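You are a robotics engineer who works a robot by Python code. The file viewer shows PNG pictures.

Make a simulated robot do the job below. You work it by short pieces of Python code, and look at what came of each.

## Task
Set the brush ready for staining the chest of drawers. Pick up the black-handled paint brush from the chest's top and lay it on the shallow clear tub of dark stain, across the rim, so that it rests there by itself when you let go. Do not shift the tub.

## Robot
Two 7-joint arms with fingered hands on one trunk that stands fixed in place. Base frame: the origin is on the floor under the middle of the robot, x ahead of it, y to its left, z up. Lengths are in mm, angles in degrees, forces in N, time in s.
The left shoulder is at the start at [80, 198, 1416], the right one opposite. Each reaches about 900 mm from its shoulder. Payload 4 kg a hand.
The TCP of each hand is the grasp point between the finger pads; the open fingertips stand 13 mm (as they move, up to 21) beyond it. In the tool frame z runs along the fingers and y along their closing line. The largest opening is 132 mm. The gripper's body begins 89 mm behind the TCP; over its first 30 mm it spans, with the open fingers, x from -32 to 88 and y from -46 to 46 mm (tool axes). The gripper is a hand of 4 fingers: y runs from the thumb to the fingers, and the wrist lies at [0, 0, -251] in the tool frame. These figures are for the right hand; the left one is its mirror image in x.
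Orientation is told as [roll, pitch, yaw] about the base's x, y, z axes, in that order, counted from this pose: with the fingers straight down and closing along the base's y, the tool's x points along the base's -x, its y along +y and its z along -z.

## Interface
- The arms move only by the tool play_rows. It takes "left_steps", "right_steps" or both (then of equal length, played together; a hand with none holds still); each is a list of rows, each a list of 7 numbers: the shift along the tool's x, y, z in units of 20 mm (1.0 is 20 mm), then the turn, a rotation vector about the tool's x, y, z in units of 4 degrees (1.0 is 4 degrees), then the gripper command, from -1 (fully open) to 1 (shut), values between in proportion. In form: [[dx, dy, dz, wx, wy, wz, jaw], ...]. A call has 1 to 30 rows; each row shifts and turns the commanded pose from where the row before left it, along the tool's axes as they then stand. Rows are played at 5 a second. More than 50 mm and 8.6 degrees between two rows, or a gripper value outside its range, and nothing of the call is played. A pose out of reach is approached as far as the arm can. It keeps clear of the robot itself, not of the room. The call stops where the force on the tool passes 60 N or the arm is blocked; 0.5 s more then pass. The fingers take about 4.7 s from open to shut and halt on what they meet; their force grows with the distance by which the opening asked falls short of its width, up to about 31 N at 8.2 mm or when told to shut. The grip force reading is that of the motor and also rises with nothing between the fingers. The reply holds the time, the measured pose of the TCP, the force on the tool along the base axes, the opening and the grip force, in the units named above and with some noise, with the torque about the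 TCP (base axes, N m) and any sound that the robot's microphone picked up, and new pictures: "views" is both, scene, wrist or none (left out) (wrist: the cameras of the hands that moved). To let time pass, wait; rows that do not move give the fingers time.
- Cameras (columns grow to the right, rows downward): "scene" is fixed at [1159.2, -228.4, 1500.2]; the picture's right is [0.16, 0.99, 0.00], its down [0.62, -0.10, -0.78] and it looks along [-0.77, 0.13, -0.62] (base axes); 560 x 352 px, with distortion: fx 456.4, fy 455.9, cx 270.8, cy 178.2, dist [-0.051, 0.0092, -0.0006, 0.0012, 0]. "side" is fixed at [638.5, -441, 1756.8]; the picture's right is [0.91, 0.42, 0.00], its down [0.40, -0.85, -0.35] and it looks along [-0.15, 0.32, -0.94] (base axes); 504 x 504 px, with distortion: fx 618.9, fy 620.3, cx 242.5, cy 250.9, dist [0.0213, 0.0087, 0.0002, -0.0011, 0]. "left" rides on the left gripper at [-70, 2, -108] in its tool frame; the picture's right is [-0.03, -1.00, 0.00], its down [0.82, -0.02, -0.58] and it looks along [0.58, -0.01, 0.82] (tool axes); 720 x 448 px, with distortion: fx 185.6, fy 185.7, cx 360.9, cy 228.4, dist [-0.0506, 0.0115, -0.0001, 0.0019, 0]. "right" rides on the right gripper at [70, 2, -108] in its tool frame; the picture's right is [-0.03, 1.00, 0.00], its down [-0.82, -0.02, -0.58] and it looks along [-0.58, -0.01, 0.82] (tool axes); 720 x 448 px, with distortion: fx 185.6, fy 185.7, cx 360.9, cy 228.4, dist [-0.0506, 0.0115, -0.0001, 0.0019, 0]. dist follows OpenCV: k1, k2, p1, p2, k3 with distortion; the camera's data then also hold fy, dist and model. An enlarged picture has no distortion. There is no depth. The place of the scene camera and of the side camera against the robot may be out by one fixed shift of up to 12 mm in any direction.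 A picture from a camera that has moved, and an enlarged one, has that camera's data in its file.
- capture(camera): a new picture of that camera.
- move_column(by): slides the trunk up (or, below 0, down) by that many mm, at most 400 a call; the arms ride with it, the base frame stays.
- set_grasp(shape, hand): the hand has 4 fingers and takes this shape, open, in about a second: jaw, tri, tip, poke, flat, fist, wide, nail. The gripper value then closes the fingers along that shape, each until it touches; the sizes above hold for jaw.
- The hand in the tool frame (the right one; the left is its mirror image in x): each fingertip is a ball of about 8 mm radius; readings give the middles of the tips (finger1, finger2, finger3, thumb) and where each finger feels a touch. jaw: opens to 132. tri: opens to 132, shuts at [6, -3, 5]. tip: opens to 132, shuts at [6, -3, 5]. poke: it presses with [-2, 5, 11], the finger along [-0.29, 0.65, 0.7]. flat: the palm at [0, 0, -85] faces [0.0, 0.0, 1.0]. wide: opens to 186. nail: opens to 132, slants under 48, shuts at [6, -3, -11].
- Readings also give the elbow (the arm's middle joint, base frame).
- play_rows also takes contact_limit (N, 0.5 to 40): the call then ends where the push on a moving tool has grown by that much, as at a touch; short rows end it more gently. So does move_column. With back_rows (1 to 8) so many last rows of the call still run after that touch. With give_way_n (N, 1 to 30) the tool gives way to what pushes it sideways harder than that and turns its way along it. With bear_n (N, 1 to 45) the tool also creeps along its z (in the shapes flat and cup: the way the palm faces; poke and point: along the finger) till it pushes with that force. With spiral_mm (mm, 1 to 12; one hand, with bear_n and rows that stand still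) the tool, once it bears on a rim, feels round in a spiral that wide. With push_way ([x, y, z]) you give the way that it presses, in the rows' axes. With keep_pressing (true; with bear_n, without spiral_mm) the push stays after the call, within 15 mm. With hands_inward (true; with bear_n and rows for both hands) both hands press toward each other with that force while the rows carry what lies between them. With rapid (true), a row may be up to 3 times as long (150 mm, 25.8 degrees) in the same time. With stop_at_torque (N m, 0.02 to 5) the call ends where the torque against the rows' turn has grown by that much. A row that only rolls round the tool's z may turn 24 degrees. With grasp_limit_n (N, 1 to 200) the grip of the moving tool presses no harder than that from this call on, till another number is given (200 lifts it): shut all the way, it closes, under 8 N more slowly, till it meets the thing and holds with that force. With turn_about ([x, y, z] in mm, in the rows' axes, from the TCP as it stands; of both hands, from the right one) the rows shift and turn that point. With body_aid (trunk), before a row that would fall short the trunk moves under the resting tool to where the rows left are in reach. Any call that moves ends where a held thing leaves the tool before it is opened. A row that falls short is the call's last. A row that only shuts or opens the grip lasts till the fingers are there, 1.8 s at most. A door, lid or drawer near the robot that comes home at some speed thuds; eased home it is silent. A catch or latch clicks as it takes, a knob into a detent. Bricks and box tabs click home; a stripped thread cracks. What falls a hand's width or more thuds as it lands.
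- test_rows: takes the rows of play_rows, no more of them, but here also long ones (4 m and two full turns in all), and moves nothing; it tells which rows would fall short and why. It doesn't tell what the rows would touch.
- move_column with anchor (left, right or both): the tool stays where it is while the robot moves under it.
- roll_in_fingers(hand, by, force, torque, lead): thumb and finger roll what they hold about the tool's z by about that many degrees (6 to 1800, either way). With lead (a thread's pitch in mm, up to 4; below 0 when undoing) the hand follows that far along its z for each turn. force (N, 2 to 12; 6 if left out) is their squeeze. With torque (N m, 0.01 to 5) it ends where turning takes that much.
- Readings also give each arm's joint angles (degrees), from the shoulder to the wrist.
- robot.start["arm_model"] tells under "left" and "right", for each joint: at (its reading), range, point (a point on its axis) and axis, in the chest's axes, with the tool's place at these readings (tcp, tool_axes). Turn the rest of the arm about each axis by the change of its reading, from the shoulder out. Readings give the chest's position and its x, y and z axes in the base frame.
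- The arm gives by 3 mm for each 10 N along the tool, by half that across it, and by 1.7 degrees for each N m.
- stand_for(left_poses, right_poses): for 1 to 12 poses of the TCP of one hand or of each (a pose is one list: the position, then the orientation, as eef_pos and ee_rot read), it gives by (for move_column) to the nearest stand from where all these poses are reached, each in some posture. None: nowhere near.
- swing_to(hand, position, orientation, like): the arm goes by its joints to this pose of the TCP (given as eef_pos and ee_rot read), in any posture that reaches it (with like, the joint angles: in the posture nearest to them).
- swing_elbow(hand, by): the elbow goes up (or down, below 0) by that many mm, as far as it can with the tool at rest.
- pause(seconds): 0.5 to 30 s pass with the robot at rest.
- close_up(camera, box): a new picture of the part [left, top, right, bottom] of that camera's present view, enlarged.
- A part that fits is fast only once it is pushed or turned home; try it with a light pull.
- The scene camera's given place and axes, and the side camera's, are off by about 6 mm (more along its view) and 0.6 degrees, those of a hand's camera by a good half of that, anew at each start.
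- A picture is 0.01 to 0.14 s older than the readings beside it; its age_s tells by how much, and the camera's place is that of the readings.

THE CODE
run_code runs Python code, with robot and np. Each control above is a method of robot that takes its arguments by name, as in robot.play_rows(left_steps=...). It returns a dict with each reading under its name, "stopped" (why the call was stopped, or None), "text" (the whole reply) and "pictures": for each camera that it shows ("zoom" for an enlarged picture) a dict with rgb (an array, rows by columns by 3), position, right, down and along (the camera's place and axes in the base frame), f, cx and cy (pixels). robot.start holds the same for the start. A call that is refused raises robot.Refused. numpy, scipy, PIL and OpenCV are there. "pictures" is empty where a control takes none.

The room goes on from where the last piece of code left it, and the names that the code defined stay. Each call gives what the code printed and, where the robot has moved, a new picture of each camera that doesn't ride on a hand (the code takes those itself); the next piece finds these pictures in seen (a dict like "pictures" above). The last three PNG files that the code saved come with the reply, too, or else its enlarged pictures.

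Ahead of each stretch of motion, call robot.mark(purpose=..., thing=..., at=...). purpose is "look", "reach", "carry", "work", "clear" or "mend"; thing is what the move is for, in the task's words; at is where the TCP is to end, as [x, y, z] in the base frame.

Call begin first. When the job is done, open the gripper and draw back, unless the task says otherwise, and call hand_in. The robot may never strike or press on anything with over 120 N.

Request:
begin()

```text
The code runs in /workdir/runs/start0.
t: 0.0
left_eef_pos: [636.7, 70.7, 1161.9]
left_ee_rot: [0.0, 0.0, 0.0]
left_ft_force: [-0.2, 0.6, -0.2]
left_torque: [0.01, -0.01, 0.0]
left_grip_width: 131.9
left_finger_force: 0.1
left_shape: jaw
left_fingertips: [[-17.9, 73.0, 4.1], [17.9, 73.6, 4.1], [18.3, -74.2, 5.2], [-18.1, -73.5, 4.8]]
left_joint angles: [-12.8, 40.9, 41.8, 35.2, 106.7, 163.0, -150.5]
left_elbow: [354.3, 134.5, 1305.2]
right_eef_pos: [378.1, -372.1, 1075.8]
right_ee_rot: [0.0, 0.1, 0.1]
right_ft_force: [0.3, 0.6, -0.1]
right_torque: [-0.04, 0.0, -0.02]
right_grip_width: 131.7
right_finger_force: 0.1
right_shape: jaw
right_fingertips: [[18.2, 74.6, 4.6], [-18.1, 73.9, 5.0], [-17.9, -73.7, 5.3], [17.7, -73.8, 4.8]]
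right_joint angles: [30.4, -37.5, 92.6, 63.0, 105.8, 163.9, -14.6]
right_elbow: [128.4, -228.7, 1216.1]
trunk travel left (down, up): [-825.0, 15.0]
chest position: [4.3, -0.8, 1416.0]
chest axes: [[1.0, -0.0002, -0.0025], [0.0002, 1.0, 0.0008], [0.0025, -0.0008, 1.0]]
at 0 s; pictures: scene, side
```

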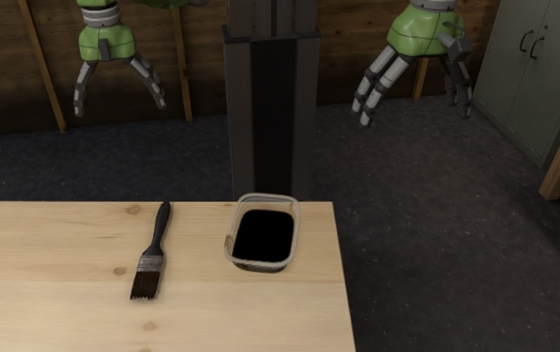

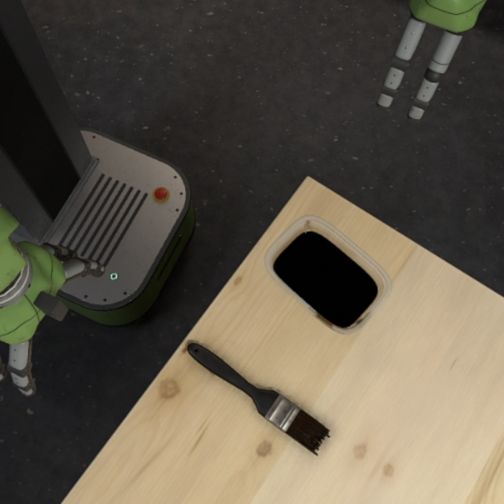

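```python
import cv2, pickle
from PIL import Image
print(robot.start.keys())
for k,p in robot.start['pictures'].items():
    print(k,{a:b for a,b in p.items() if a!='rgb'})
Z={}
def zoom(name,cam,box):
    r=robot.close_up(camera=cam,box=box)
    p=r['pictures']['zoom']; Z[name]=p
    Image.fromarray(p['rgb']).save(name+'.png')
    print(name,p['rgb'].shape,{a:b for a,b in p.items() if a!='rgb'})
    return p
zoom('sc_b','scene',[90,190,220,320])
zoom('si_b','side',[175,310,345,480])
zoom('sc_t','scene',[210,180,315,285])
```

```text
dict_keys(['stopped', 'text', 't', 'left_eef_pos', 'left_ee_rot', 'left_ft_force', 'left_torque', 'left_grip_width', 'left_finger_force', 'left_shape', 'left_fingertips', 'left_joint angles', 'left_elbow', 'right_eef_pos', 'right_ee_rot', 'right_ft_force', 'right_torque', 'right_grip_width', 'right_finger_force', 'right_shape', 'right_fingertips', 'right_joint angles', 'right_elbow', 'trunk travel left (down, up)', 'chest position', 'chest axes', 'pictures', 'arm_model'])
scene {'position': array([1159.2, -228.4, 1500.2]), 'right': array([0.1617, 0.9868, 0.    ]), 'down': array([ 0.6167, -0.101 , -0.7807]), 'along': array([-0.7704,  0.1262, -0.625 ]), 'f': 456.4, 'cx': 270.8, 'cy': 178.2, 'fy': 455.9, 'dist': array([-0.051 ,  0.0092, -0.0006,  0.0012,  0.    ]), 'model': 'radial', 'age_s': 0.069}
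right {'position': array([ 308.3, -367.6, 1184.8]), 'right': array([0.0277, 0.9996, 0.0016]), 'down': array([ 0.8178, -0.0236,  0.5751]), 'along': array([ 0.5749, -0.0147, -0.8181]), 'f': 185.6, 'cx': 360.9, 'cy': 228.4, 'fy': 185.7, 'dist': array([-0.0506,  0.0115, -0.0001,  0.0019,  0.    ]), 'model': 'radial', 'age_s': 0.093}
left {'position': array([ 707. ,   71. , 1270.7]), 'right': array([ 0.0256, -0.9997, -0.002 ]), 'down': array([-0.8156, -0.022 ,  0.5781]), 'along': array([-0.578 , -0.0132, -0.816 ]), 'f': 185.6, 'cx': 360.9, 'cy': 228.4, 'fy': 185.7, 'dist': array([-0.0506,  0.0115, -0.0001,  0.0019,  0.    ]), 'model': 'radial', 'age_s': 0.072}
side {'position': array([ 638.5, -441. , 1756.8]), 'right': array([0.9055, 0.4244, 0.    ]), 'down': array([ 0.3971, -0.8472, -0.3529]), 'along': array([-0.1498,  0.3196, -0.9357]), 'f': 618.9, 'cx': 242.5, 'cy': 250.9, 'fy': 620.3, 'dist': array([ 0.0213,  0.0087,  0.0002, -0.0011,  0.    ]), 'model': 'radial', 'age_s': 0.09}
sc_b (350, 560, 3) {'position': array([1159.2, -228.4, 1500.2]), 'right': array([0.1617, 0.9868, 0.    ]), 'down': array([ 0.6167, -0.101 , -0.7807]), 'along': array([-0.7704,  0.1262, -0.625 ]), 'f': 1208.5, 'cx': 590.1, 'cy': -31.4, 'age_s': 0.069}
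si_b (504, 504, 3) {'position': array([ 638.5, -441. , 1756.8]), 'right': array([0.9055, 0.4244, 0.    ]), 'down': array([ 0.3971, -0.8472, -0.3529]), 'along': array([-0.1498,  0.3196, -0.9357]), 'f': 1836.3, 'cx': 199.9, 'cy': -173.6, 'age_s': 0.09}
sc_t (350, 560, 3) {'position': array([1159.2, -228.4, 1500.2]), 'right': array([0.1617, 0.9868, 0.    ]), 'down': array([ 0.6167, -0.101 , -0.7807]), 'along': array([-0.7704,  0.1262, -0.625 ]), 'f': 1512.3, 'cx': 307.8, 'cy': -6.0, 'age_s': 0.069}
at 0 s; pictures: sc_b.png, si_b.png, sc_t.png
```

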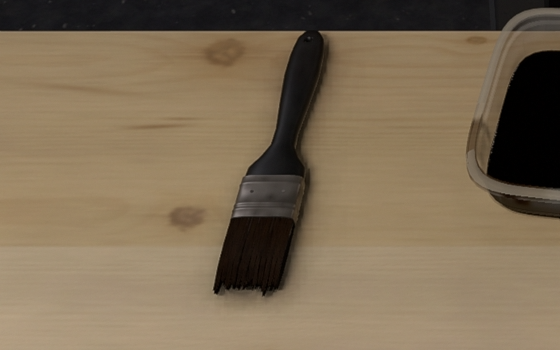

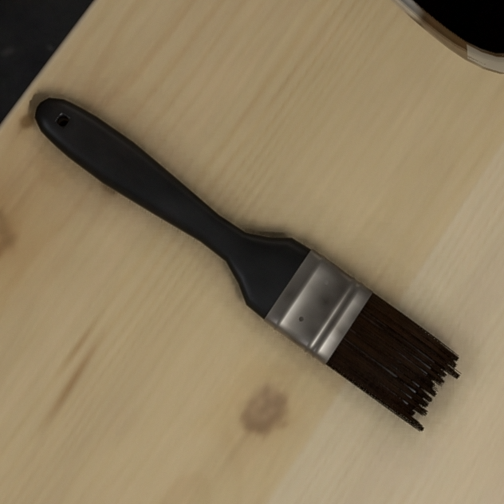

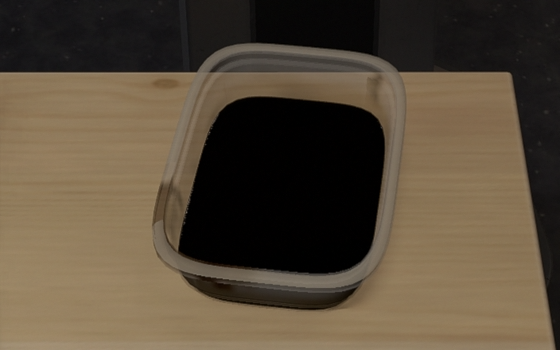

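```python
zoom('si_t','side',[240,170,410,340])
for c in ['right','left']:
    r=robot.capture(camera=c); p=r['pictures'][c]; Z[c+'0']=p
    Image.fromarray(p['rgb']).save(c+'0.png')
```

```text
si_t (504, 504, 3) {'position': array([ 638.5, -441. , 1756.8]), 'right': array([0.9055, 0.4244, 0.    ]), 'down': array([ 0.3971, -0.8472, -0.3529]), 'along': array([-0.1498,  0.3196, -0.9357]), 'f': 1836.3, 'cx': 7.3, 'cy': 239.8, 'age_s': 0.09}
at 0 s; pictures: si_t.png, right0.png, left0.png
```

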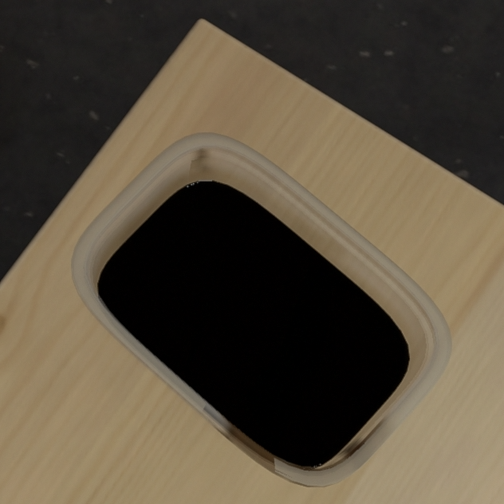

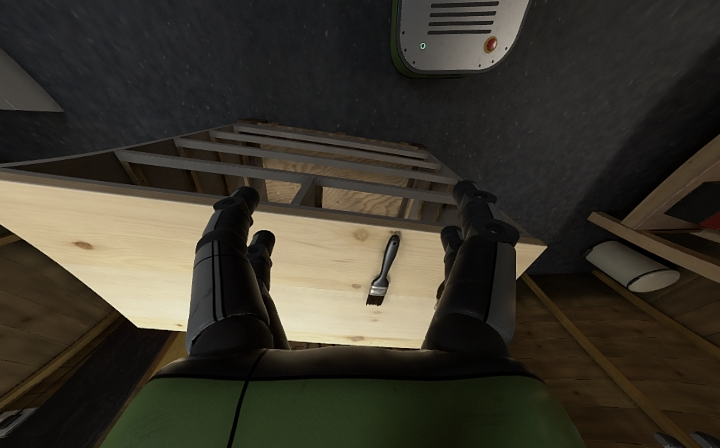

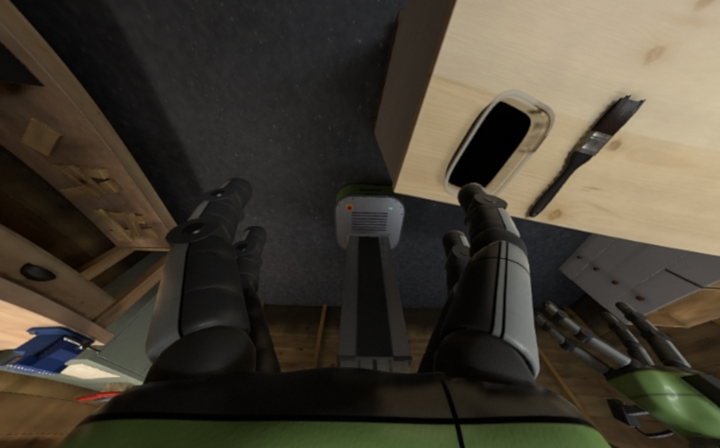

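```python
def ray(p,u,v):
    if 'dist' in p:
        K=np.array([[p['f'],0,p['cx']],[0,p['fy'],p['cy']],[0,0,1]])
        x,y=cv2.undistortPointsIter(np.array([[[u,v]]],float),K,np.array(p['dist']),None,None,(3,100,1e-9))[0,0]
    else: x=(u-p['cx'])/p['f']; y=(v-p['cy'])/p['f']
    d=x*np.array(p['right'])+y*np.array(p['down'])+np.array(p['along'])
    return np.array(p['position'],float),d/np.linalg.norm(d)
def tri(*obs):
    A=np.zeros((3,3));b=np.zeros(3);R=[]
    for n,u,v in obs:
        o,d=ray(Z[n],u,v);M=np.eye(3)-np.outer(d,d);A+=M;b+=M@o;R.append((o,M))
    X=np.linalg.solve(A,b)
    return X.round(1),[round(float(np.linalg.norm(M@(X-o))),1) for o,M in R]
def onz(n,u,v,z):
    o,d=ray(Z[n],u,v);return (o+d*(z-o[2])/d[2]).round(1)
def proj(p,X):
    d=np.array(X,float)-p['position'];c=np.array([d@p['right'],d@p['down'],d@p['along']])
    if 'dist' in p:
        K=np.array([[p['f'],0,p['cx']],[0,p['fy'],p['cy']],[0,0,1]])
        return cv2.projectPoints(c[None],np.zeros(3),np.zeros(3),K,np.array(p['dist']))[0][0,0]
    return np.array([p['cx']+p['f']*c[0]/c[2],p['cy']+p['f']*c[1]/c[2]])
print('corner',tri(('sc_t',511,72),('si_t',201,18)), tri(('sc_t',511,72),('si_t',201,18),('left0',394,192),('right0',547,244)),tri(('left0',394,192),('right0',547,244)))
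print('hole',tri(('sc_b',309,39),('si_b',62,120)))
for a,b in [((244,175),(264,318)),((305,177),(311,250)),((232,217),(327,364)),((297,219),(371,293)),((253,191),(301,319)),((215,293),(422,429))]:
    print(tri(('sc_b',*a),('si_b',*b)))
print('handle end',tri(('left0',531,215),('right0',396,235)))
zoom('r_b','right',[335,222,435,317])
zoom('l_b','left',[430,75,660,225])
```

```text
corner (array([544. , -10. , 929.9]), [1.0, 1.0]) (array([543.8,  -5.3, 918.6]), [8.4, 2.4, 7.8, 4.6]) (array([548.4,  -2.1, 911.6]), [1.1, 1.1])
hole (array([ 512.1, -317.7,  939.3]), [2.3, 2.3])
(array([ 629.5, -356.4,  936.1]), [1.2, 1.2])
(array([ 635.9, -320.3,  934.3]), [0.5, 0.5])
(array([ 661.8, -362. ,  935.7]), [0.8, 0.8])
(array([ 667. , -325.2,  932.2]), [0.1, 0.1])
(array([ 644.2, -350.1,  936.8]), [1.3, 1.3])
(array([ 709.9, -369.1,  928.5]), [1.4, 1.4])
handle end (array([ 508.3, -311.8,  924.9]), [1.5, 1.5])
r_b (450, 720, 3) {'position': array([ 308.3, -367.6, 1184.8]), 'right': array([0.0277, 0.9996, 0.0016]), 'down': array([ 0.8178, -0.0236,  0.5751]), 'along': array([ 0.5749, -0.0147, -0.8181]), 'f': 865.0, 'cx': 246.0, 'cy': 30.0, 'age_s': 0.093}
l_b (450, 720, 3) {'position': array([ 707. ,   71. , 1270.7]), 'right': array([ 0.0256, -0.9997, -0.002 ]), 'down': array([-0.8156, -0.022 ,  0.5781]), 'along': array([-0.578 , -0.0132, -0.816 ]), 'f': 528.7, 'cx': -183.4, 'cy': 459.5, 'age_s': 0.072}
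at 0 s; pictures: r_b.png, l_b.png
```

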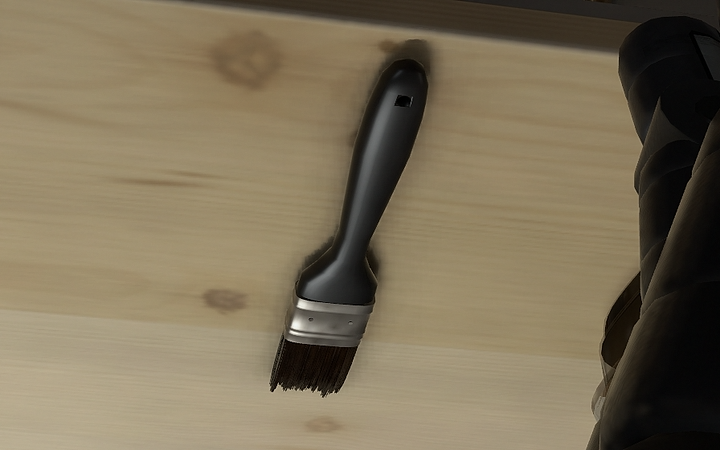

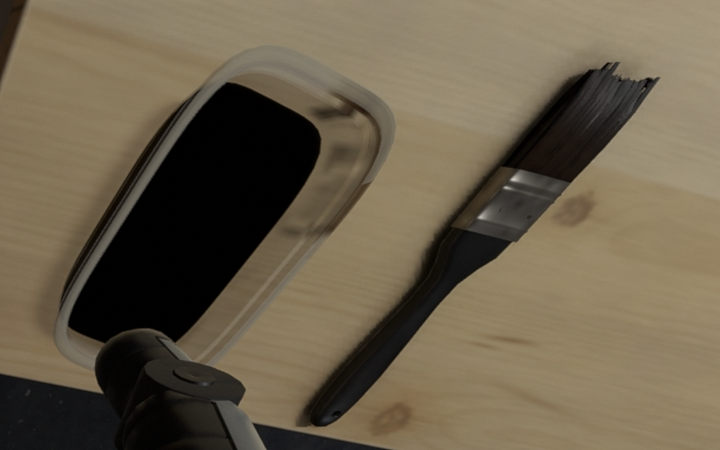

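```python
from scipy.optimize import least_squares
from scipy.spatial.transform import Rotation as Ro
Z['side0']=robot.start['pictures']['side'];Z['scene0']=robot.start['pictures']['scene']
def camof(n):
    if n.startswith('sc'):return 'scene'
    if n.startswith('si'):return 'side'
    return 'right' if n[0]=='r' else 'left'
F={'corner':[('sc_t',511,72),('si_t',201,18),('left0',394,192),('right0',547,244)],
'knot1':[('sc_b',185,217),('si_b',264,411),('r_b',224,299),('l_b',574,209)],
'knot2':[('sc_b',224,52),('r_b',246,58),('l_b',392,418),('side0',169,388)],
'hole':[('sc_b',309,39),('si_b',62,120),('r_b',403,101),('l_b',337,413)],
'rivet':[('sc_b',253,191),('si_b',301,319),('r_b',311,319),('l_b',529,214)],
'tip':[('sc_b',215,293),('si_b',422,429),('r_b',272,391),('l_b',659,78)],
}
CN=['scene','side','right','left']
def corr(p,c):
    q=dict(p);A=np.array([p['right'],p['down'],p['along']]).T
    q['position']=p['position']+A@c[:3]
    B=A@Ro.from_rotvec(np.radians(c[3:])).as_matrix()
    q['right'],q['down'],q['along']=B.T
    return q
def BA(F,plane=('corner','knot1','knot2')):
    names=list(F);X0=np.concatenate([tri(*F[n])[0] for n in names])
    def res(x):
        C=x[:24].reshape(4,6);zt=x[24];P=x[25:].reshape(-1,3);r=[]
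        for i,c in enumerate(CN):
            s=(7,0.5) if i<2 else (2.5,0.3)
            r+=list(C[i,:3]/s[0])+list(C[i,3:]/s[1])
        for n,X in zip(names,P):
            for im,u,v in F[n]:
                q=corr(Z[im],C[CN.index(camof(im))])
                s=0.7 if 'dist' in q else 1.5
                if n.startswith('knot'): s*=1.5
                r+=list((proj(q,X)-[u,v])/s)
            if n in plane:r.append((X[2]-zt)/0.3)
        return np.array(r)
    s=least_squares(res,np.r_[np.zeros(24),920,X0])
    cov=np.linalg.inv(s.jac.T@s.jac);sd=np.sqrt(np.diag(cov))
    print('cost',s.cost,'zt',s.x[24],sd[24]);print(s.x[:24].reshape(4,6).round(2))
    for i,n in enumerate(names):print(n,s.x[25+3*i:28+3*i].round(1),sd[25+3*i:28+3*i].round(1))
    return dict(zip(CN,s.x[:24].reshape(4,6))),s.x[24]
CC,ZT=BA(F)
def cz(n):return corr(Z[n],CC[camof(n)])
def onz(n,u,v,z):
    o,d=ray(cz(n),u,v);return (o+d*(z-o[2])/d[2]).round(1)
def ortho(n,z,x0,x1,y0,y1,s=3):
    # rows: x from x1 (top) down to x0 ; cols: y from y1 (left) to y0
    p=cz(n);xs=np.arange(x1,x0,-1/s);ys=np.arange(y1,y0,-1/s)
    X,Y=np.meshgrid(xs,ys,indexing='ij');D=np.stack([X,Y,np.full_like(X,z)],-1)-p['position']
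    c=np.stack([D@p['right'],D@p['down'],D@p['along']],-1)
    if 'dist' in p:
        K=np.array([[p['f'],0,p['cx']],[0,p['fy'],p['cy']],[0,0,1]])
        uv=cv2.projectPoints(c.reshape(-1,3),np.zeros(3),np.zeros(3),K,np.array(p['dist']))[0].reshape(*X.shape,2)
    else: uv=np.stack([p['cx']+p['f']*c[...,0]/c[...,2],p['cy']+p['f']*c[...,1]/c[...,2]],-1)
    return cv2.remap(p['rgb'],uv[...,0].astype('f4'),uv[...,1].astype('f4'),cv2.INTER_LINEAR)
```

```text
cost 10.698687971931133 zt 918.7536539476956 3.1874040618826593
[[ 1.68  3.55 -3.2  -0.45  0.59  0.22]
 [ 6.85 -0.12  0.5  -0.1   0.2  -0.6 ]
 [ 0.19  0.65 -2.38 -0.12  0.38  0.33]
 [ 0.72 -0.77  2.11 -0.08 -0.18 -0.19]]
corner [5.505e+02 1.000e-01 9.187e+02] [2.3 2.4 3.2]
knot1 [ 656.6 -385.3  918.8] [2.4 2.4 3.2]
knot2 [ 510.3 -370.6  918.8] [2.3 2.3 3.2]
hole [ 521.7 -311.1  933.4] [2.2 2.1 3.1]
rivet [ 655.  -343.9  932.7] [2.3 2.3 3.1]
tip [ 720.9 -363.   927.9] [2.4 2.4 3.1]
at 0 s; pictures: none, as the robot has not moved
```

```python
np.set_printoptions(suppress=True)
rim={'sc_t':[(250,42),(300,46),(350,51),(385,60),(402,80),(406,110),(402,160),(395,210),(386,255),(370,275),(335,286),(280,285),(220,279),(180,271),(158,255),(153,230),(163,180),(178,125),(193,80),(208,57),(228,45)],
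'si_t':[(205,132),(240,143),(280,171),(340,219),(400,270),(435,303),(451,345),(442,378),(410,420),(375,460),(350,479),(320,487),(280,476),(230,441),(180,402),(130,357),(88,313),(71,265),(85,230),(120,186),(160,149),(180,137)],
'l_b':[(265,45),(300,54),(350,78),(385,103),(395,130),(380,173),(330,240),(270,312),(225,355),(230,59),(200,90),(54,335),(70,360)]}
def sdf(P,q):
    cx,cy,th,a,b,r,z,k1,k2=q
    c,s=np.cos(th),np.sin(th);d=P[:,:2]-[cx,cy];u=d@[c,s];v=d@[-s,c]
    qx=np.abs(u)-(a-k1*(v/b)**2-r);qy=np.abs(v)-(b-k2*(u/a)**2-r)
    return np.hypot(np.maximum(qx,0),np.maximum(qy,0))+np.minimum(np.maximum(qx,qy),0)-r
RR=[ray(cz(n),u,v) for n in rim for u,v in rim[n]]
def rr(q):
    P=np.array([o+d*(q[6]-o[2])/d[2] for o,d in RR]);return sdf(P,q)
s=least_squares(rr,[640,-150,-0.2,80,55,25,965,0,0]);print(s.x.round(2),np.degrees(s.x[2]),np.std(s.fun));TUB=s.x
ims=[ortho(n,930,480,760,-400,-270) for n in ['si_b','sc_b','r_b','l_b']]
Image.fromarray(np.hstack(ims)).save('o.png')
for nm,uv in dict(end=(38,104),neck=(232,242),f0=(264,318),f1=(311,250),f2=(327,364),f3=(371,293),t0=(422,429),t1=(459,357),t2=(459,376)).items(): print(nm,onz('si_b',*uv,929))
```

```text
[ 637.65 -145.14   -0.3    83.71   58.5    19.67  962.74    6.27    6.86] -17.21772320657158 0.8393973652063291
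end [ 507.6 -309.   929. ]
neck [ 613.6 -326.7  929. ]
f0 [ 640.2 -350.3  929. ]
f1 [ 646.6 -314.7  929. ]
f2 [ 673. -356.  929.]
f3 [ 678.1 -320.2  929. ]
t0 [ 720.7 -362.8  929. ]
t1 [ 723.5 -328.5  929. ]
t2 [ 726.6 -335.8  929. ]
at 0 s; pictures: o.png
```

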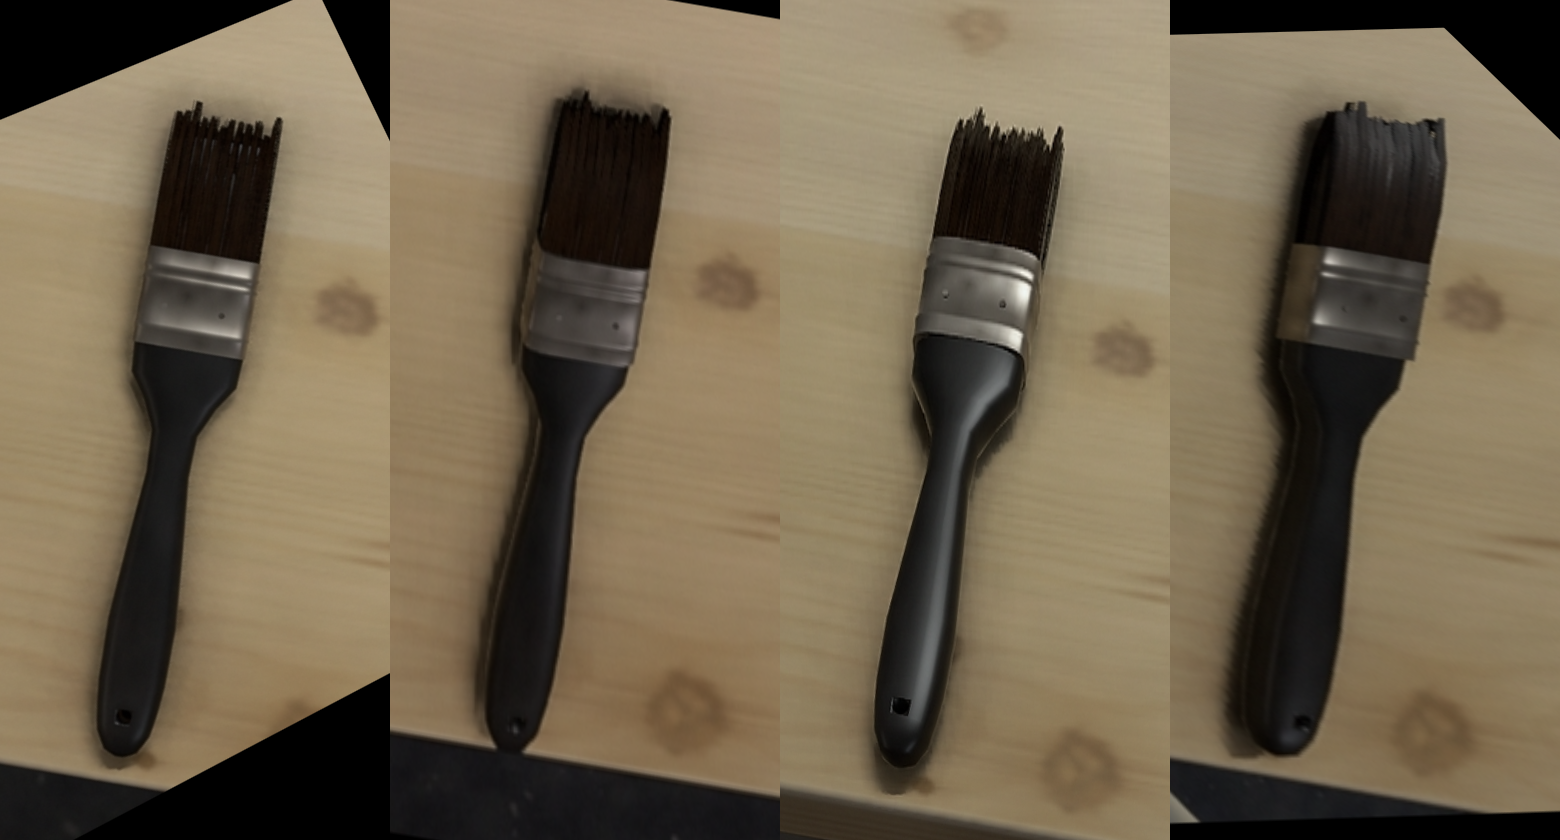

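```python
R0=np.diag([-1.,1,-1])
def RM(rpy):return Ro.from_euler('xyz',rpy,degrees=True).as_matrix()@R0
def mkrows(p0,rpy0,poses):
    rows=[];p=np.array(p0,float);R=RM(rpy0)
    for q,rpy,j in poses:
        R2=RM(rpy);d=R.T@(np.array(q)-p)/20;w=np.degrees(Ro.from_matrix(R.T@R2).as_rotvec())/4
        rows.append([*map(float,d),*map(float,w),float(j)]);p=np.array(q,float);R=R2
    return rows
def bez(P,t):
    P=[np.array(p,float) for p in P]
    while len(P)>1:P=[a*(1-t)+b*t for a,b in zip(P,P[1:])]
    return P[0]
def ss(t):t=np.clip(t,0,1);return t*t*(3-2*t)
def show(r):
    print('stopped',r['stopped'])
    print('\n'.join(l for l in r['text'].split('\n') if not l.startswith('left') and not l.startswith('chest a')))
print([ (j['at'],j['range']) for j in robot.start['arm_model']['right']['joints']] if 'joints' in robot.start['arm_model']['right'] else robot.start['arm_model']['right'])
E=np.array([507.6,-309.5]);ang=-9.7;u=np.array([np.cos(np.radians(ang)),np.sin(np.radians(ang))])
G=E+85*u;print(G)
p0=robot.start['right_eef_pos'];o0=robot.start['right_ee_rot']
rows=mkrows(p0,o0,[([*G,985],[0,0,ang],-1),([*G,932],[0,0,ang],-1),([*G,1010],[0,0,ang],-1),([615,-240,1015],[0,0,30],-1),([633,-160,1010],[0,0,72.8],-1),([633,-160,975],[0,0,72.8],-1),([633,-160,1080],[0,0,72.8],-1)])
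print(robot.test_rows(right_steps=rows)['text'])
```

```text
{'at': [30.41, -37.53, 92.64, 63.01, 105.85, 163.88, -14.57], 'range': [[-107.0, 107.0], [-66.0, 124.0], [-26.0, 95.0], [2.0, 147.0], [-164.0, 164.0], [-164.0, 164.0], [-172.0, 172.0]], 'point': [[76.3, -196.4, 100.5], [76.5, -196.5, 0.5], [-11.4, -144.8, -133.0], [125.3, -225.0, -199.1], [214.2, -277.1, -184.6], [371.8, -369.7, -86.3], [372.1, -369.8, -156.3]], 'axis': [[0.0025, -0.0008, -1.0], [-0.5061, -0.8625, -0.0006], [-0.5061, -0.8625, -0.0006], [-0.5061, -0.8625, -0.0006], [0.7595, -0.446, 0.4736], [0.84, -0.2184, -0.4967], [0.0039, -0.0009, -1.0]], 'slides': [False, False, False, False, False, False, False], 'tcp': [372.8, -369.9, -337.6], 'tool_axes': [[-1.0, 0.0002, -0.0039], [0.0002, 1.0, -0.0009], [0.0039, -0.0009, -1.0]]}
[ 591.38479487 -323.82159726]
every row is in reach
right fingertips at the last pose, as now bent (base frame): [[556.0, -154.0, 1076.0], [567.0, -120.0, 1076.0], [708.0, -164.0, 1076.0], [697.0, -198.0, 1076.0]]
at 0 s; pictures: scene, side
```

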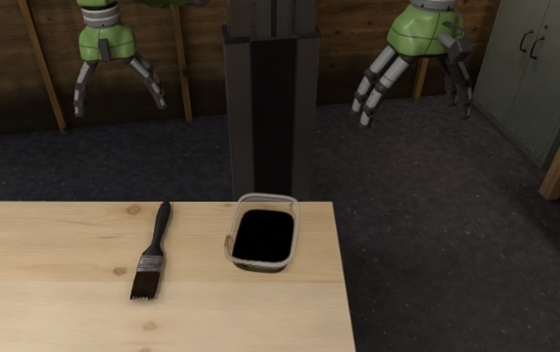

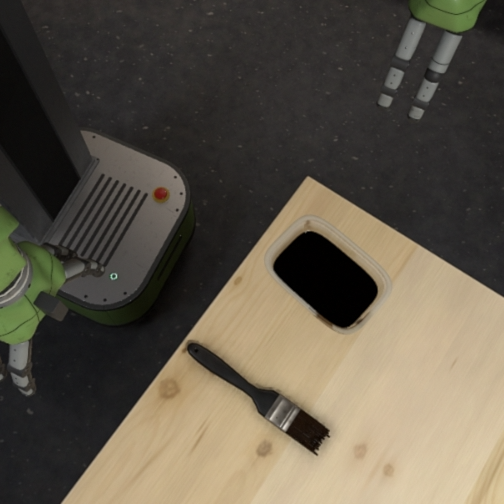

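```python
N=17;J=0.36
P=[p0,[470,-350,1076],[*G,1050],[*G,980]]
poses=[(bez(P,ss(i/N)),np.array(o0)*(1-ss(i/N))+np.array([0,0,ang])*ss(i/N),-1+(J+1)*min(1,i/(N-2))) for i in range(1,N+1)]
robot.mark(purpose='reach',thing='black-handled paint brush',at=[float(G[0]),float(G[1]),980.])
r=robot.play_rows(right_steps=mkrows(p0,o0,poses),views='wrist');show(r)
r=robot.capture(camera='right');Z['right1']=r['pictures']['right'];Image.fromarray(Z['right1']['rgb']).save('right1.png')
zoom('r_c','right',[200,70,520,320]);
```

```text
stopped None
t: 4.5
right_eef_pos: [590.6, -322.9, 980.3]
right_ee_rot: [0.2, -0.3, -9.7]
right_ft_force: [-0.1, 0.1, -0.9]
right_torque: [0.0, 0.0, -0.02]
right_grip_width: 42.3
right_finger_force: 0.1
right_shape: jaw
right_fingertips: [[17.8, 28.7, 5.3], [-18.3, 28.5, 5.6], [-17.9, -29.2, 4.7], [18.5, -28.9, 5.4]]
right_joint angles: [13.9, 17.4, 43.4, 41.5, 134.8, 127.5, 40.5]
right_elbow: [288.5, -248.0, 1203.2]
right joints allow a turn about the tool's z of: [140.0, -220.0]
trunk travel left (down, up): [-825.0, 15.0]
chest position: [5.1, -0.7, 1413.8]
r_c (450, 720, 3) {'position': array([ 521.3, -308.4, 1088.6]), 'right': array([0.1935, 0.9811, 0.0032]), 'down': array([ 0.7985, -0.1594,  0.5805]), 'along': array([ 0.57  , -0.1097, -0.8143]), 'f': 316.8, 'cx': 363.8, 'cy': 286.1, 'age_s': 0.093}
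at 5 s; pictures: scene, side, right1.png, r_c.png
```

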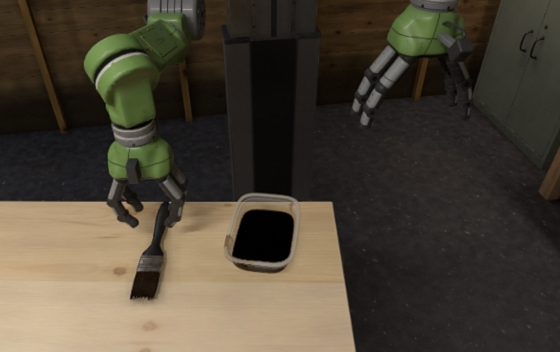

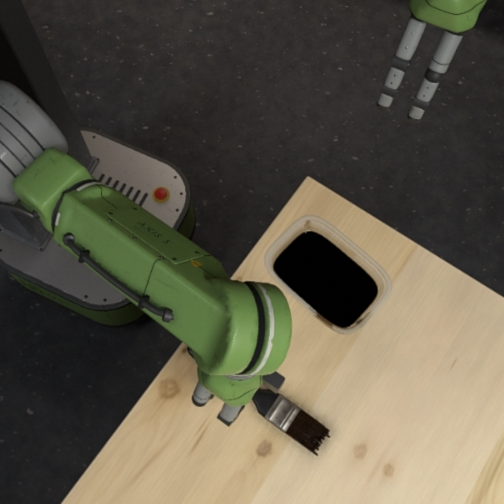

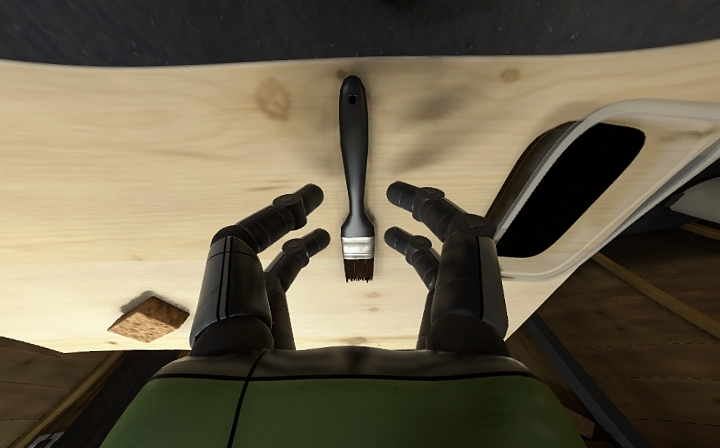

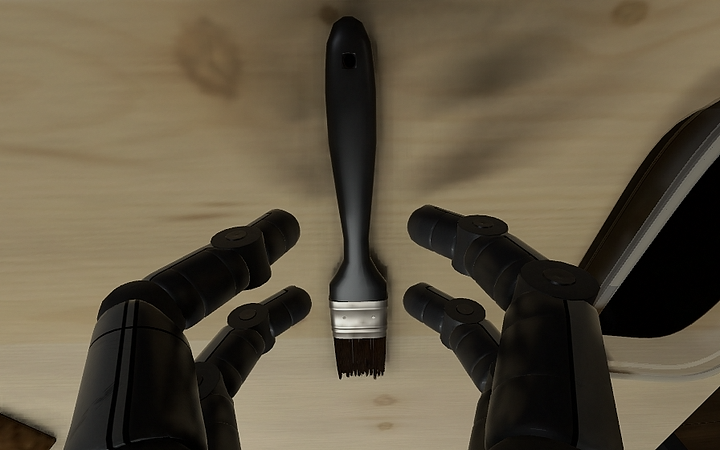

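```python
F['hole'].append(('r_c',348.5,60));F['rivet'].append(('r_c',344,318));F['tip'].append(('r_c',340,378));F['knot2'].append(('r_c',208,58))
F['rivet2']=[('r_c',373,317),('r_b',351,322),('sc_b',282,192)]
F['knot3']=[('r_c',385,401),('r_b',323,424),('side0',360,451)]
F['knot4']=[('r_c',630,12),('sc_t',166,83),('side0',238,281)]
CC,ZT=BA(F,plane=('corner','knot1','knot2','knot3','knot4'))
rim['right1']=[(640,98),(680,100),(610,105),(580,122),(545,157),(515,205),(530,282),(560,273),(590,253),(650,207),(700,167)]
RR=[ray(cz(n),u_,v_) for n in rim for u_,v_ in rim[n]]
s=least_squares(rr,TUB);print(s.x.round(2),np.degrees(s.x[2]),np.std(s.fun));TUB=s.x
pos=np.array([590.6,-322.9,980.3]);R=RM([0.2,-0.3,-9.7])
for t in [[17.8, 28.7, 5.3], [-18.3, 28.5, 5.6], [-17.9, -29.2, 4.7], [18.5, -28.9, 5.4]]:print(proj(cz('r_c'),pos+R@t).round(1),proj(Z['r_c'],pos+R@t).round(1))
for uv in [(347,16),(326,100),(376,100),(334,180),(373,180),(343,245),(370,245),(331,305),(387,305),(333,335),(387,335)]:
    X=onz('r_c',*uv,ZT+10);print(uv,X,((X-pos)@RM([0,0,ang])).round(1))
```

```text
cost 14.618968969120548 zt 922.193994923237 2.362320716570379
[[ 1.23  1.36 -0.48 -0.43  0.6   0.41]
 [ 6.07 -0.88  2.06 -0.07  0.21 -0.34]
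 [ 1.54  0.41 -2.43 -0.28  0.32  0.54]
 [ 1.89  0.11  2.45 -0.17 -0.15  0.02]]
corner [550.5  -1.3 922.1] [2.2 2.2 2.4]
knot1 [ 654.2 -384.8  922.2] [2.  1.9 2.4]
knot2 [ 508.2 -369.9  922.3] [2.  1.9 2.4]
hole [ 520.3 -310.7  936.5] [2.  1.8 2.3]
rivet [ 652.8 -343.8  935.7] [1.9 1.8 2.3]
tip [ 718.3 -363.   930.8] [1.9 1.9 2.4]
rivet2 [ 655.8 -325.5  935.9] [2.  1.9 2.4]
knot3 [ 766.3 -334.6  922.2] [2.2 2.  2.4]
knot4 [ 527.2 -195.6  922.2] [2.1 2.  2.4]
[ 636.18 -145.98   -0.31   83.03   58.     49.09  964.74  -23.72    6.04] -17.622068409352682 1.2003729160656742
[426.  223.8] [433.6 225.8]
[418.9 295.9] [425.  299.1]
[294.  300.1] [298.  302.2]
[280.6 226.6] [285.5 227.5]
(347, 16) [ 507.  -308.3  932.2] [84.9  0.3 48.1]
(326, 100) [ 532.2 -323.6  932.2] [ 57.4 -10.5  48.1]
(376, 100) [ 536.5 -302.4  932.2] [56.8 11.1 48.1]
(334, 180) [ 566.3 -328.9  932.2] [ 22.9 -10.   48.1]
(373, 180) [ 570.2 -309.9  932.2] [22.3  9.4 48.1]
(343, 245) [ 602.5 -333.   932.2] [-13.4  -8.   48.1]
(370, 245) [ 605.7 -318.1  932.2] [-14.1   7.3  48.1]
(331, 305) [ 643.3 -350.8  932.2] [-56.6 -18.6  48.1]
(387, 305) [ 650.8 -315.5  932.2] [-58.1  17.4  48.1]
(333, 335) [ 669.5 -356.4  932.2] [-83.4 -19.7  48.1]
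(387, 335) [ 677.4 -319.7  932.2] [-85.   17.8  48.1]
at 5 s; pictures: none, as the robot has not moved
```

```python
robot.mark(purpose='reach',thing='black-handled paint brush',at=[591.,-323.5,934.])
rows=[[0,0,d/20,0,0,0,J] for d in [5,9,10,7,4]]
r=robot.play_rows(right_steps=rows);show(r)
rows=[[0,0,1.5/20,0,0,0,J] for i in range(10)]
r=robot.play_rows(right_steps=rows,contact_limit=2.0,views='wrist');show(r)
zoom('r_d','right',[260,60,460,300]);
```

```text
stopped None
t: 5.8
right_eef_pos: [590.2, -322.2, 946.6]
right_ee_rot: [0.2, -0.2, -9.7]
right_ft_force: [-0.4, -0.7, -0.2]
right_torque: [-0.01, 0.02, 0.01]
right_grip_width: 42.3
right_finger_force: 0.0
right_shape: jaw
right_fingertips: [[17.8, 28.7, 5.3], [-18.3, 28.5, 5.6], [-17.9, -29.2, 4.7], [18.5, -28.9, 5.4]]
right_joint angles: [13.9, 18.2, 38.0, 42.1, 138.6, 121.2, 44.2]
right_elbow: [287.6, -248.7, 1190.9]
right joints allow a turn about the tool's z of: [130.0, -220.0]
trunk travel left (down, up): [-825.0, 15.0]
chest position: [5.3, -0.8, 1413.8]
stopped stopped in row 10 (right hand): the force on the tool changed by as much as was asked; the commanded pose now lies on the row's line, as far along as the tool got
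t: 8.3
right_eef_pos: [589.8, -323.6, 935.0]
right_ee_rot: [0.2, -0.3, -9.7]
right_ft_force: [0.0, -0.2, 0.7]
right_torque: [-0.03, -0.01, 0.02]
right_grip_width: 42.5
right_finger_force: 0.1
right_shape: jaw
right_fingertips: [[17.8, 28.7, 5.3], [-18.3, 28.5, 5.6], [-17.9, -29.2, 4.7], [18.5, -28.9, 5.4]]
right_touch: [-, -, [-13.5, -29.1, 14.9], -]
right_joint angles: [14.0, 19.2, 35.7, 41.8, 140.2, 118.5, 45.7]
right_elbow: [288.3, -252.1, 1188.1]
right joints allow a turn about the tool's z of: [130.0, -220.0]
trunk travel left (down, up): [-824.0, 16.0]
chest position: [5.2, -0.6, 1413.8]
stopped in row 10 (right hand): the force on the tool changed by as much as was asked; the commanded pose now lies on the row's line, as far along as the tool got
r_d (450, 720, 3) {'position': array([ 521.5, -310.2, 1042.2]), 'right': array([0.1919, 0.9814, 0.0047]), 'down': array([ 0.7977, -0.1587,  0.5819]), 'along': array([ 0.5717, -0.1079, -0.8133]), 'f': 334.3, 'cx': 362.9, 'cy': 317.9, 'age_s': 0.093}
at 8 s; pictures: scene, side, r_d.png
```

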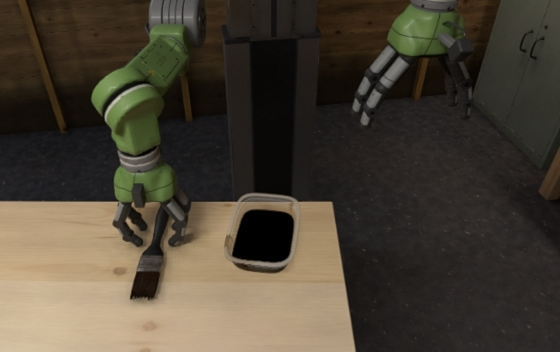

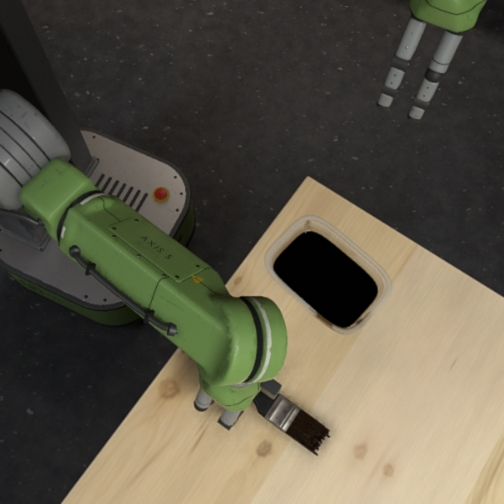

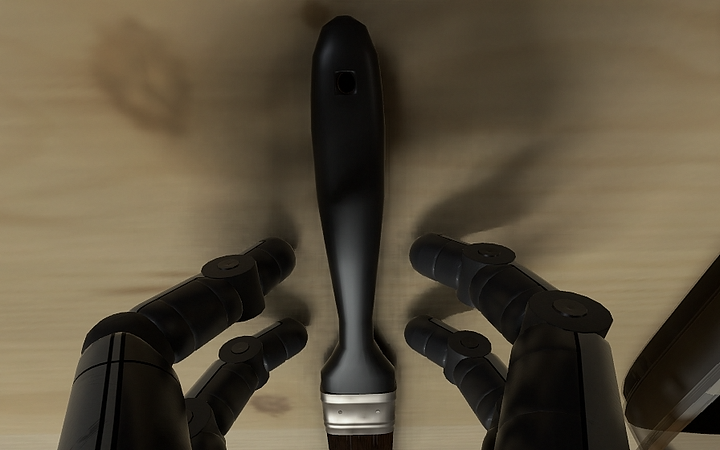

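```python
robot.mark(purpose='reach',thing='black-handled paint brush',at=[590.,-323.5,935.5])
rows=[[0,0,-0.5/20,0,0,0,0.5]]+[[0,0,0,0,0,0,j] for j in [0.65,0.8,1,1]]
r=robot.play_rows(right_steps=rows,grasp_limit_n=12);show(r)
zoom('r_e','right',[260,60,460,300]);
zoom('sc_e','scene',[90,190,220,310]);
```

```text
stopped None
t: 10.4
right_eef_pos: [590.8, -322.6, 935.3]
right_ee_rot: [0.2, -0.3, -9.7]
right_ft_force: [-0.5, 0.1, 1.4]
right_mean force: [-0.06, 0.14, 0.45]
right_torque: [-0.01, -0.03, -0.01]
right_grip_width: 19.5
right_finger_force: 11.4
right_shape: jaw
right_fingertips: [[18.0, 12.9, 4.1], [-18.3, 12.1, 3.1], [-18.6, -13.0, 3.7], [18.1, -15.6, 3.8]]
right_touch: [[19.6, 7.9, 6.1], [-17.5, 6.4, 6.0], [-18.4, -7.8, 6.5], [18.7, -10.9, 4.2]]
right_joint angles: [13.9, 19.2, 35.8, 41.8, 140.1, 118.7, 45.7]
right_elbow: [288.3, -252.1, 1188.1]
right joints allow a turn about the tool's z of: [130.0, -220.0]
trunk travel left (down, up): [-824.0, 16.0]
chest position: [5.0, -0.7, 1413.8]
r_e (450, 720, 3) {'position': array([ 520.8, -308.8, 1044.1]), 'right': array([0.1934, 0.9811, 0.0033]), 'down': array([ 0.7968, -0.159 ,  0.583 ]), 'along': array([ 0.5725, -0.1101, -0.8125]), 'f': 334.3, 'cx': 362.9, 'cy': 317.9, 'age_s': 0.1}
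sc_e (350, 560, 3) {'position': array([1159.2, -228.4, 1500.2]), 'right': array([0.1617, 0.9868, 0.    ]), 'down': array([ 0.6167, -0.101 , -0.7807]), 'along': array([-0.7704,  0.1262, -0.625 ]), 'f': 1309.9, 'cx': 616.1, 'cy': -34.1, 'age_s': 0.077}
at 10 s; pictures: scene, side, r_e.png, sc_e.png
```

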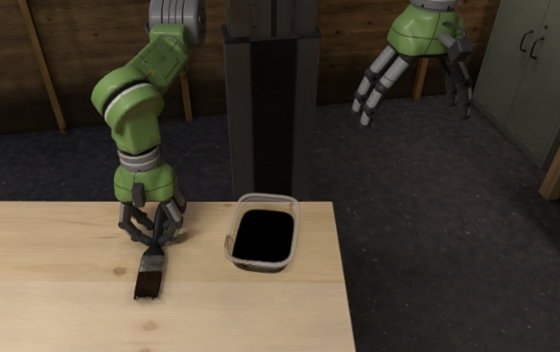

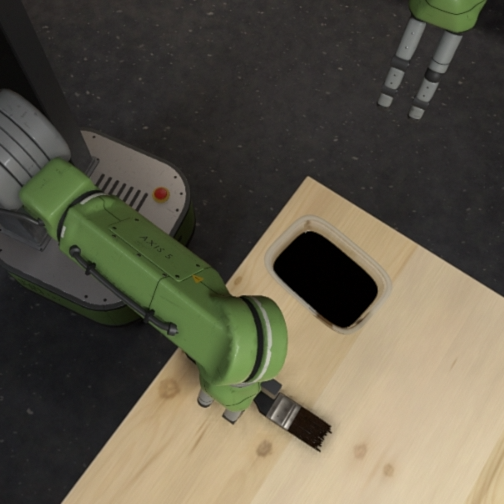

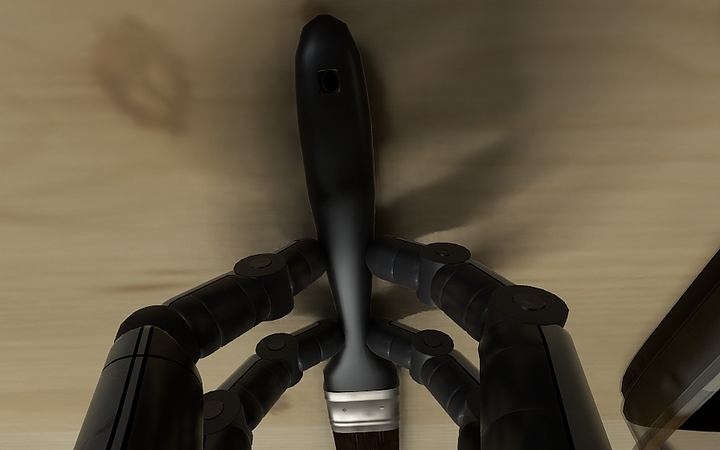

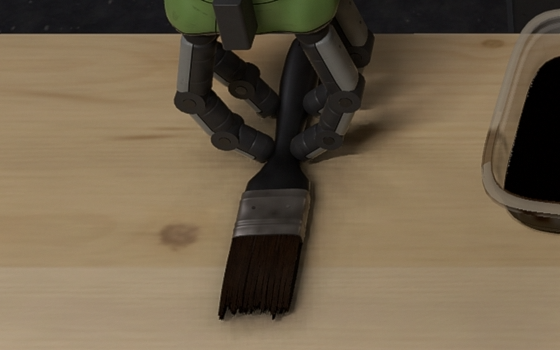

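```python
robot.mark(purpose='carry',thing='black-handled paint brush',at=[590.5,-323.,992.])
rows=[[0,0,-d/20,0,0,0,1] for d in [4,8,12,14,12,7]]
r=robot.play_rows(right_steps=rows);show(r);last=r
zoom('r_f','right',[260,60,460,300]);
zoom('sc_f','scene',[80,160,210,290]);
zoom('l_f','left',[470,60,700,240]);
```

```text
stopped stopped in row 4 (right hand): the held thing left the tool; the commanded pose is now the measured one
t: 11.5
right_eef_pos: [590.3, -323.0, 968.2]
right_ee_rot: [0.3, -0.4, -9.8]
right_ft_force: [-1.1, -0.8, 0.0]
right_torque: [0.02, 0.01, 0.01]
right_grip_width: 8.2
right_finger_force: 0.0
right_shape: jaw
right_fingertips: [[18.8, 9.3, 4.9], [-18.4, 9.1, 4.7], [-18.4, -10.3, 4.8], [18.1, -12.3, 5.1]]
right_joint angles: [14.0, 17.6, 41.0, 42.5, 136.2, 125.3, 41.8]
right_elbow: [288.3, -250.7, 1196.6]
right joints allow a turn about the tool's z of: [130.0, -220.0]
trunk travel left (down, up): [-824.0, 16.0]
chest position: [5.0, -0.6, 1413.8]
stopped in row 4 (right hand): the held thing left the tool; the commanded pose is now the measured one
r_f (450, 720, 3) {'position': array([ 520. , -309.3, 1075.4]), 'right': array([0.1933, 0.9812, 0.0043]), 'down': array([ 0.7971, -0.1596,  0.5823]), 'along': array([ 0.5721, -0.1091, -0.8129]), 'f': 334.3, 'cx': 362.9, 'cy': 317.9, 'age_s': 0.101}
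sc_f (350, 560, 3) {'position': array([1159.2, -228.4, 1500.2]), 'right': array([0.1617, 0.9868, 0.    ]), 'down': array([ 0.6167, -0.101 , -0.7807]), 'along': array([-0.7704,  0.1262, -0.625 ]), 'f': 1211.6, 'cx': 617.6, 'cy': 48.6, 'age_s': 0.078}
l_f (450, 720, 3) {'position': array([ 706.9,   71.2, 1270.8]), 'right': array([ 0.0256, -0.9997, -0.0027]), 'down': array([-0.815 , -0.0224,  0.5789]), 'along': array([-0.5788, -0.0126, -0.8154]), 'f': 441.2, 'cx': -185.1, 'cy': 420.9, 'age_s': 0.08}
at 12 s; pictures: scene, side, r_f.png, sc_f.png, l_f.png
```

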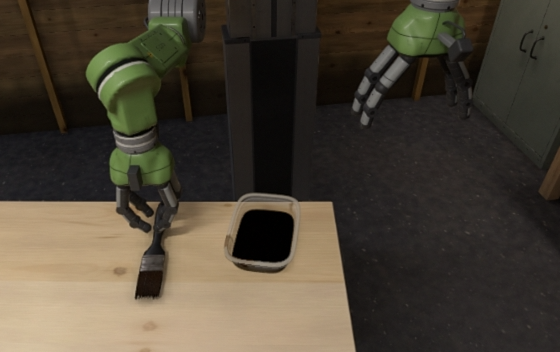

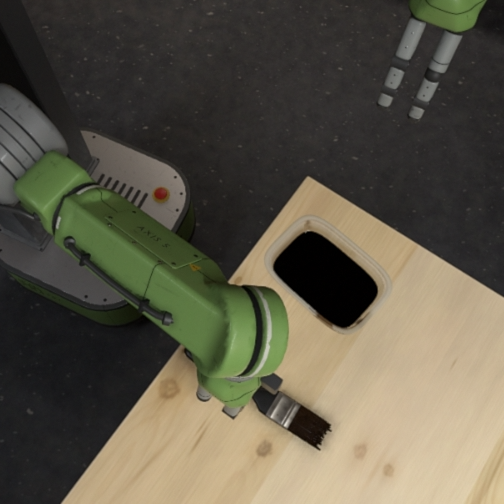

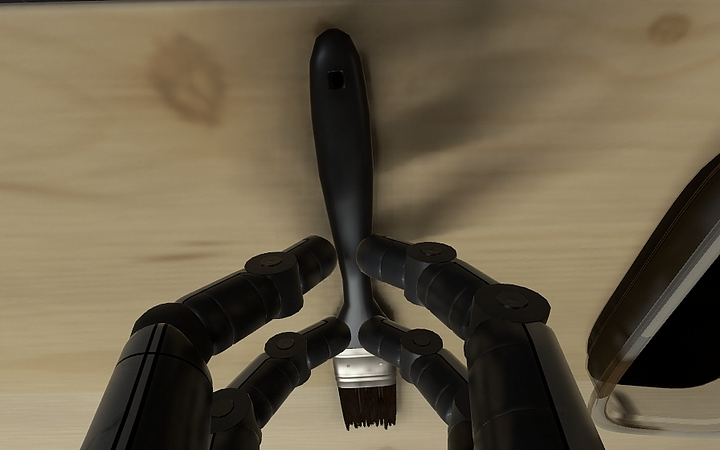

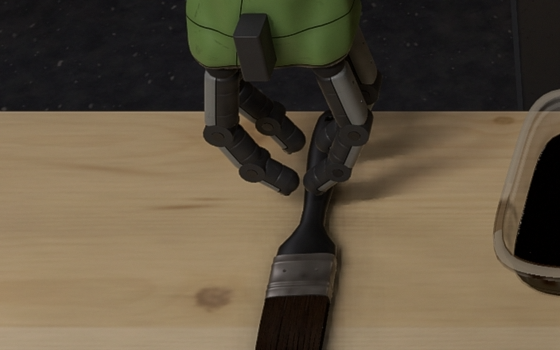

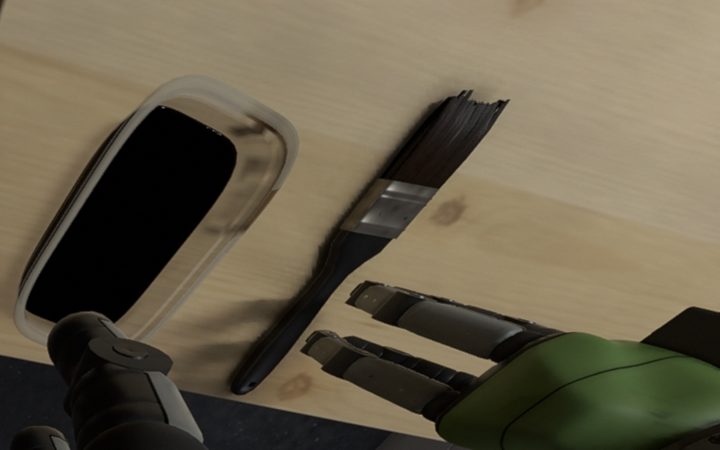

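```python
zoom('si_g','side',[250,375,340,465]);
zoom('l_g','left',[555,105,640,185]);
ZT=921.7
ims=[ortho(n,ZT+9,560,740,-380,-290,s=4) for n in ['si_g','sc_f','r_f','l_g']]
im=np.hstack(ims);im=(255*(im/255.)**0.6).astype('u1')
Image.fromarray(im).save('o.png')
for uv in [(331,28),(310,90),(368,90),(333,354),(394,354),(337,385),(396,383),(347,429),(396,425)]:
    print(uv,onz('r_f',*uv,ZT+10))
```

```text
si_g (504, 504, 3) {'position': array([ 638.5, -441. , 1756.8]), 'right': array([0.9055, 0.4244, 0.    ]), 'down': array([ 0.3971, -0.8472, -0.3529]), 'along': array([-0.1498,  0.3196, -0.9357]), 'f': 3469.0, 'cx': -42.0, 'cy': -691.6, 'age_s': 0.099}
l_g (450, 720, 3) {'position': array([ 706.9,   71.2, 1270.8]), 'right': array([ 0.0256, -0.9997, -0.0027]), 'down': array([-0.815 , -0.0224,  0.5789]), 'along': array([-0.5788, -0.0126, -0.8154]), 'f': 987.1, 'cx': -954.4, 'cy': 690.4, 'age_s': 0.08}
(331, 28) [ 505.  -313.3  931.7]
(310, 90) [ 519.9 -325.   931.7]
(368, 90) [ 524.1 -304.5  931.7]
(333, 354) [ 645.1 -348.6  931.7]
(394, 354) [ 652.6 -313.7  931.7]
(337, 385) [ 670.9 -352.6  931.7]
(396, 383) [ 677.1 -316.   931.7]
(347, 429) [ 716.2 -356.6  931.7]
(396, 425) [ 719.2 -322.   931.7]
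at 12 s; pictures: si_g.png, l_g.png, o.png
```

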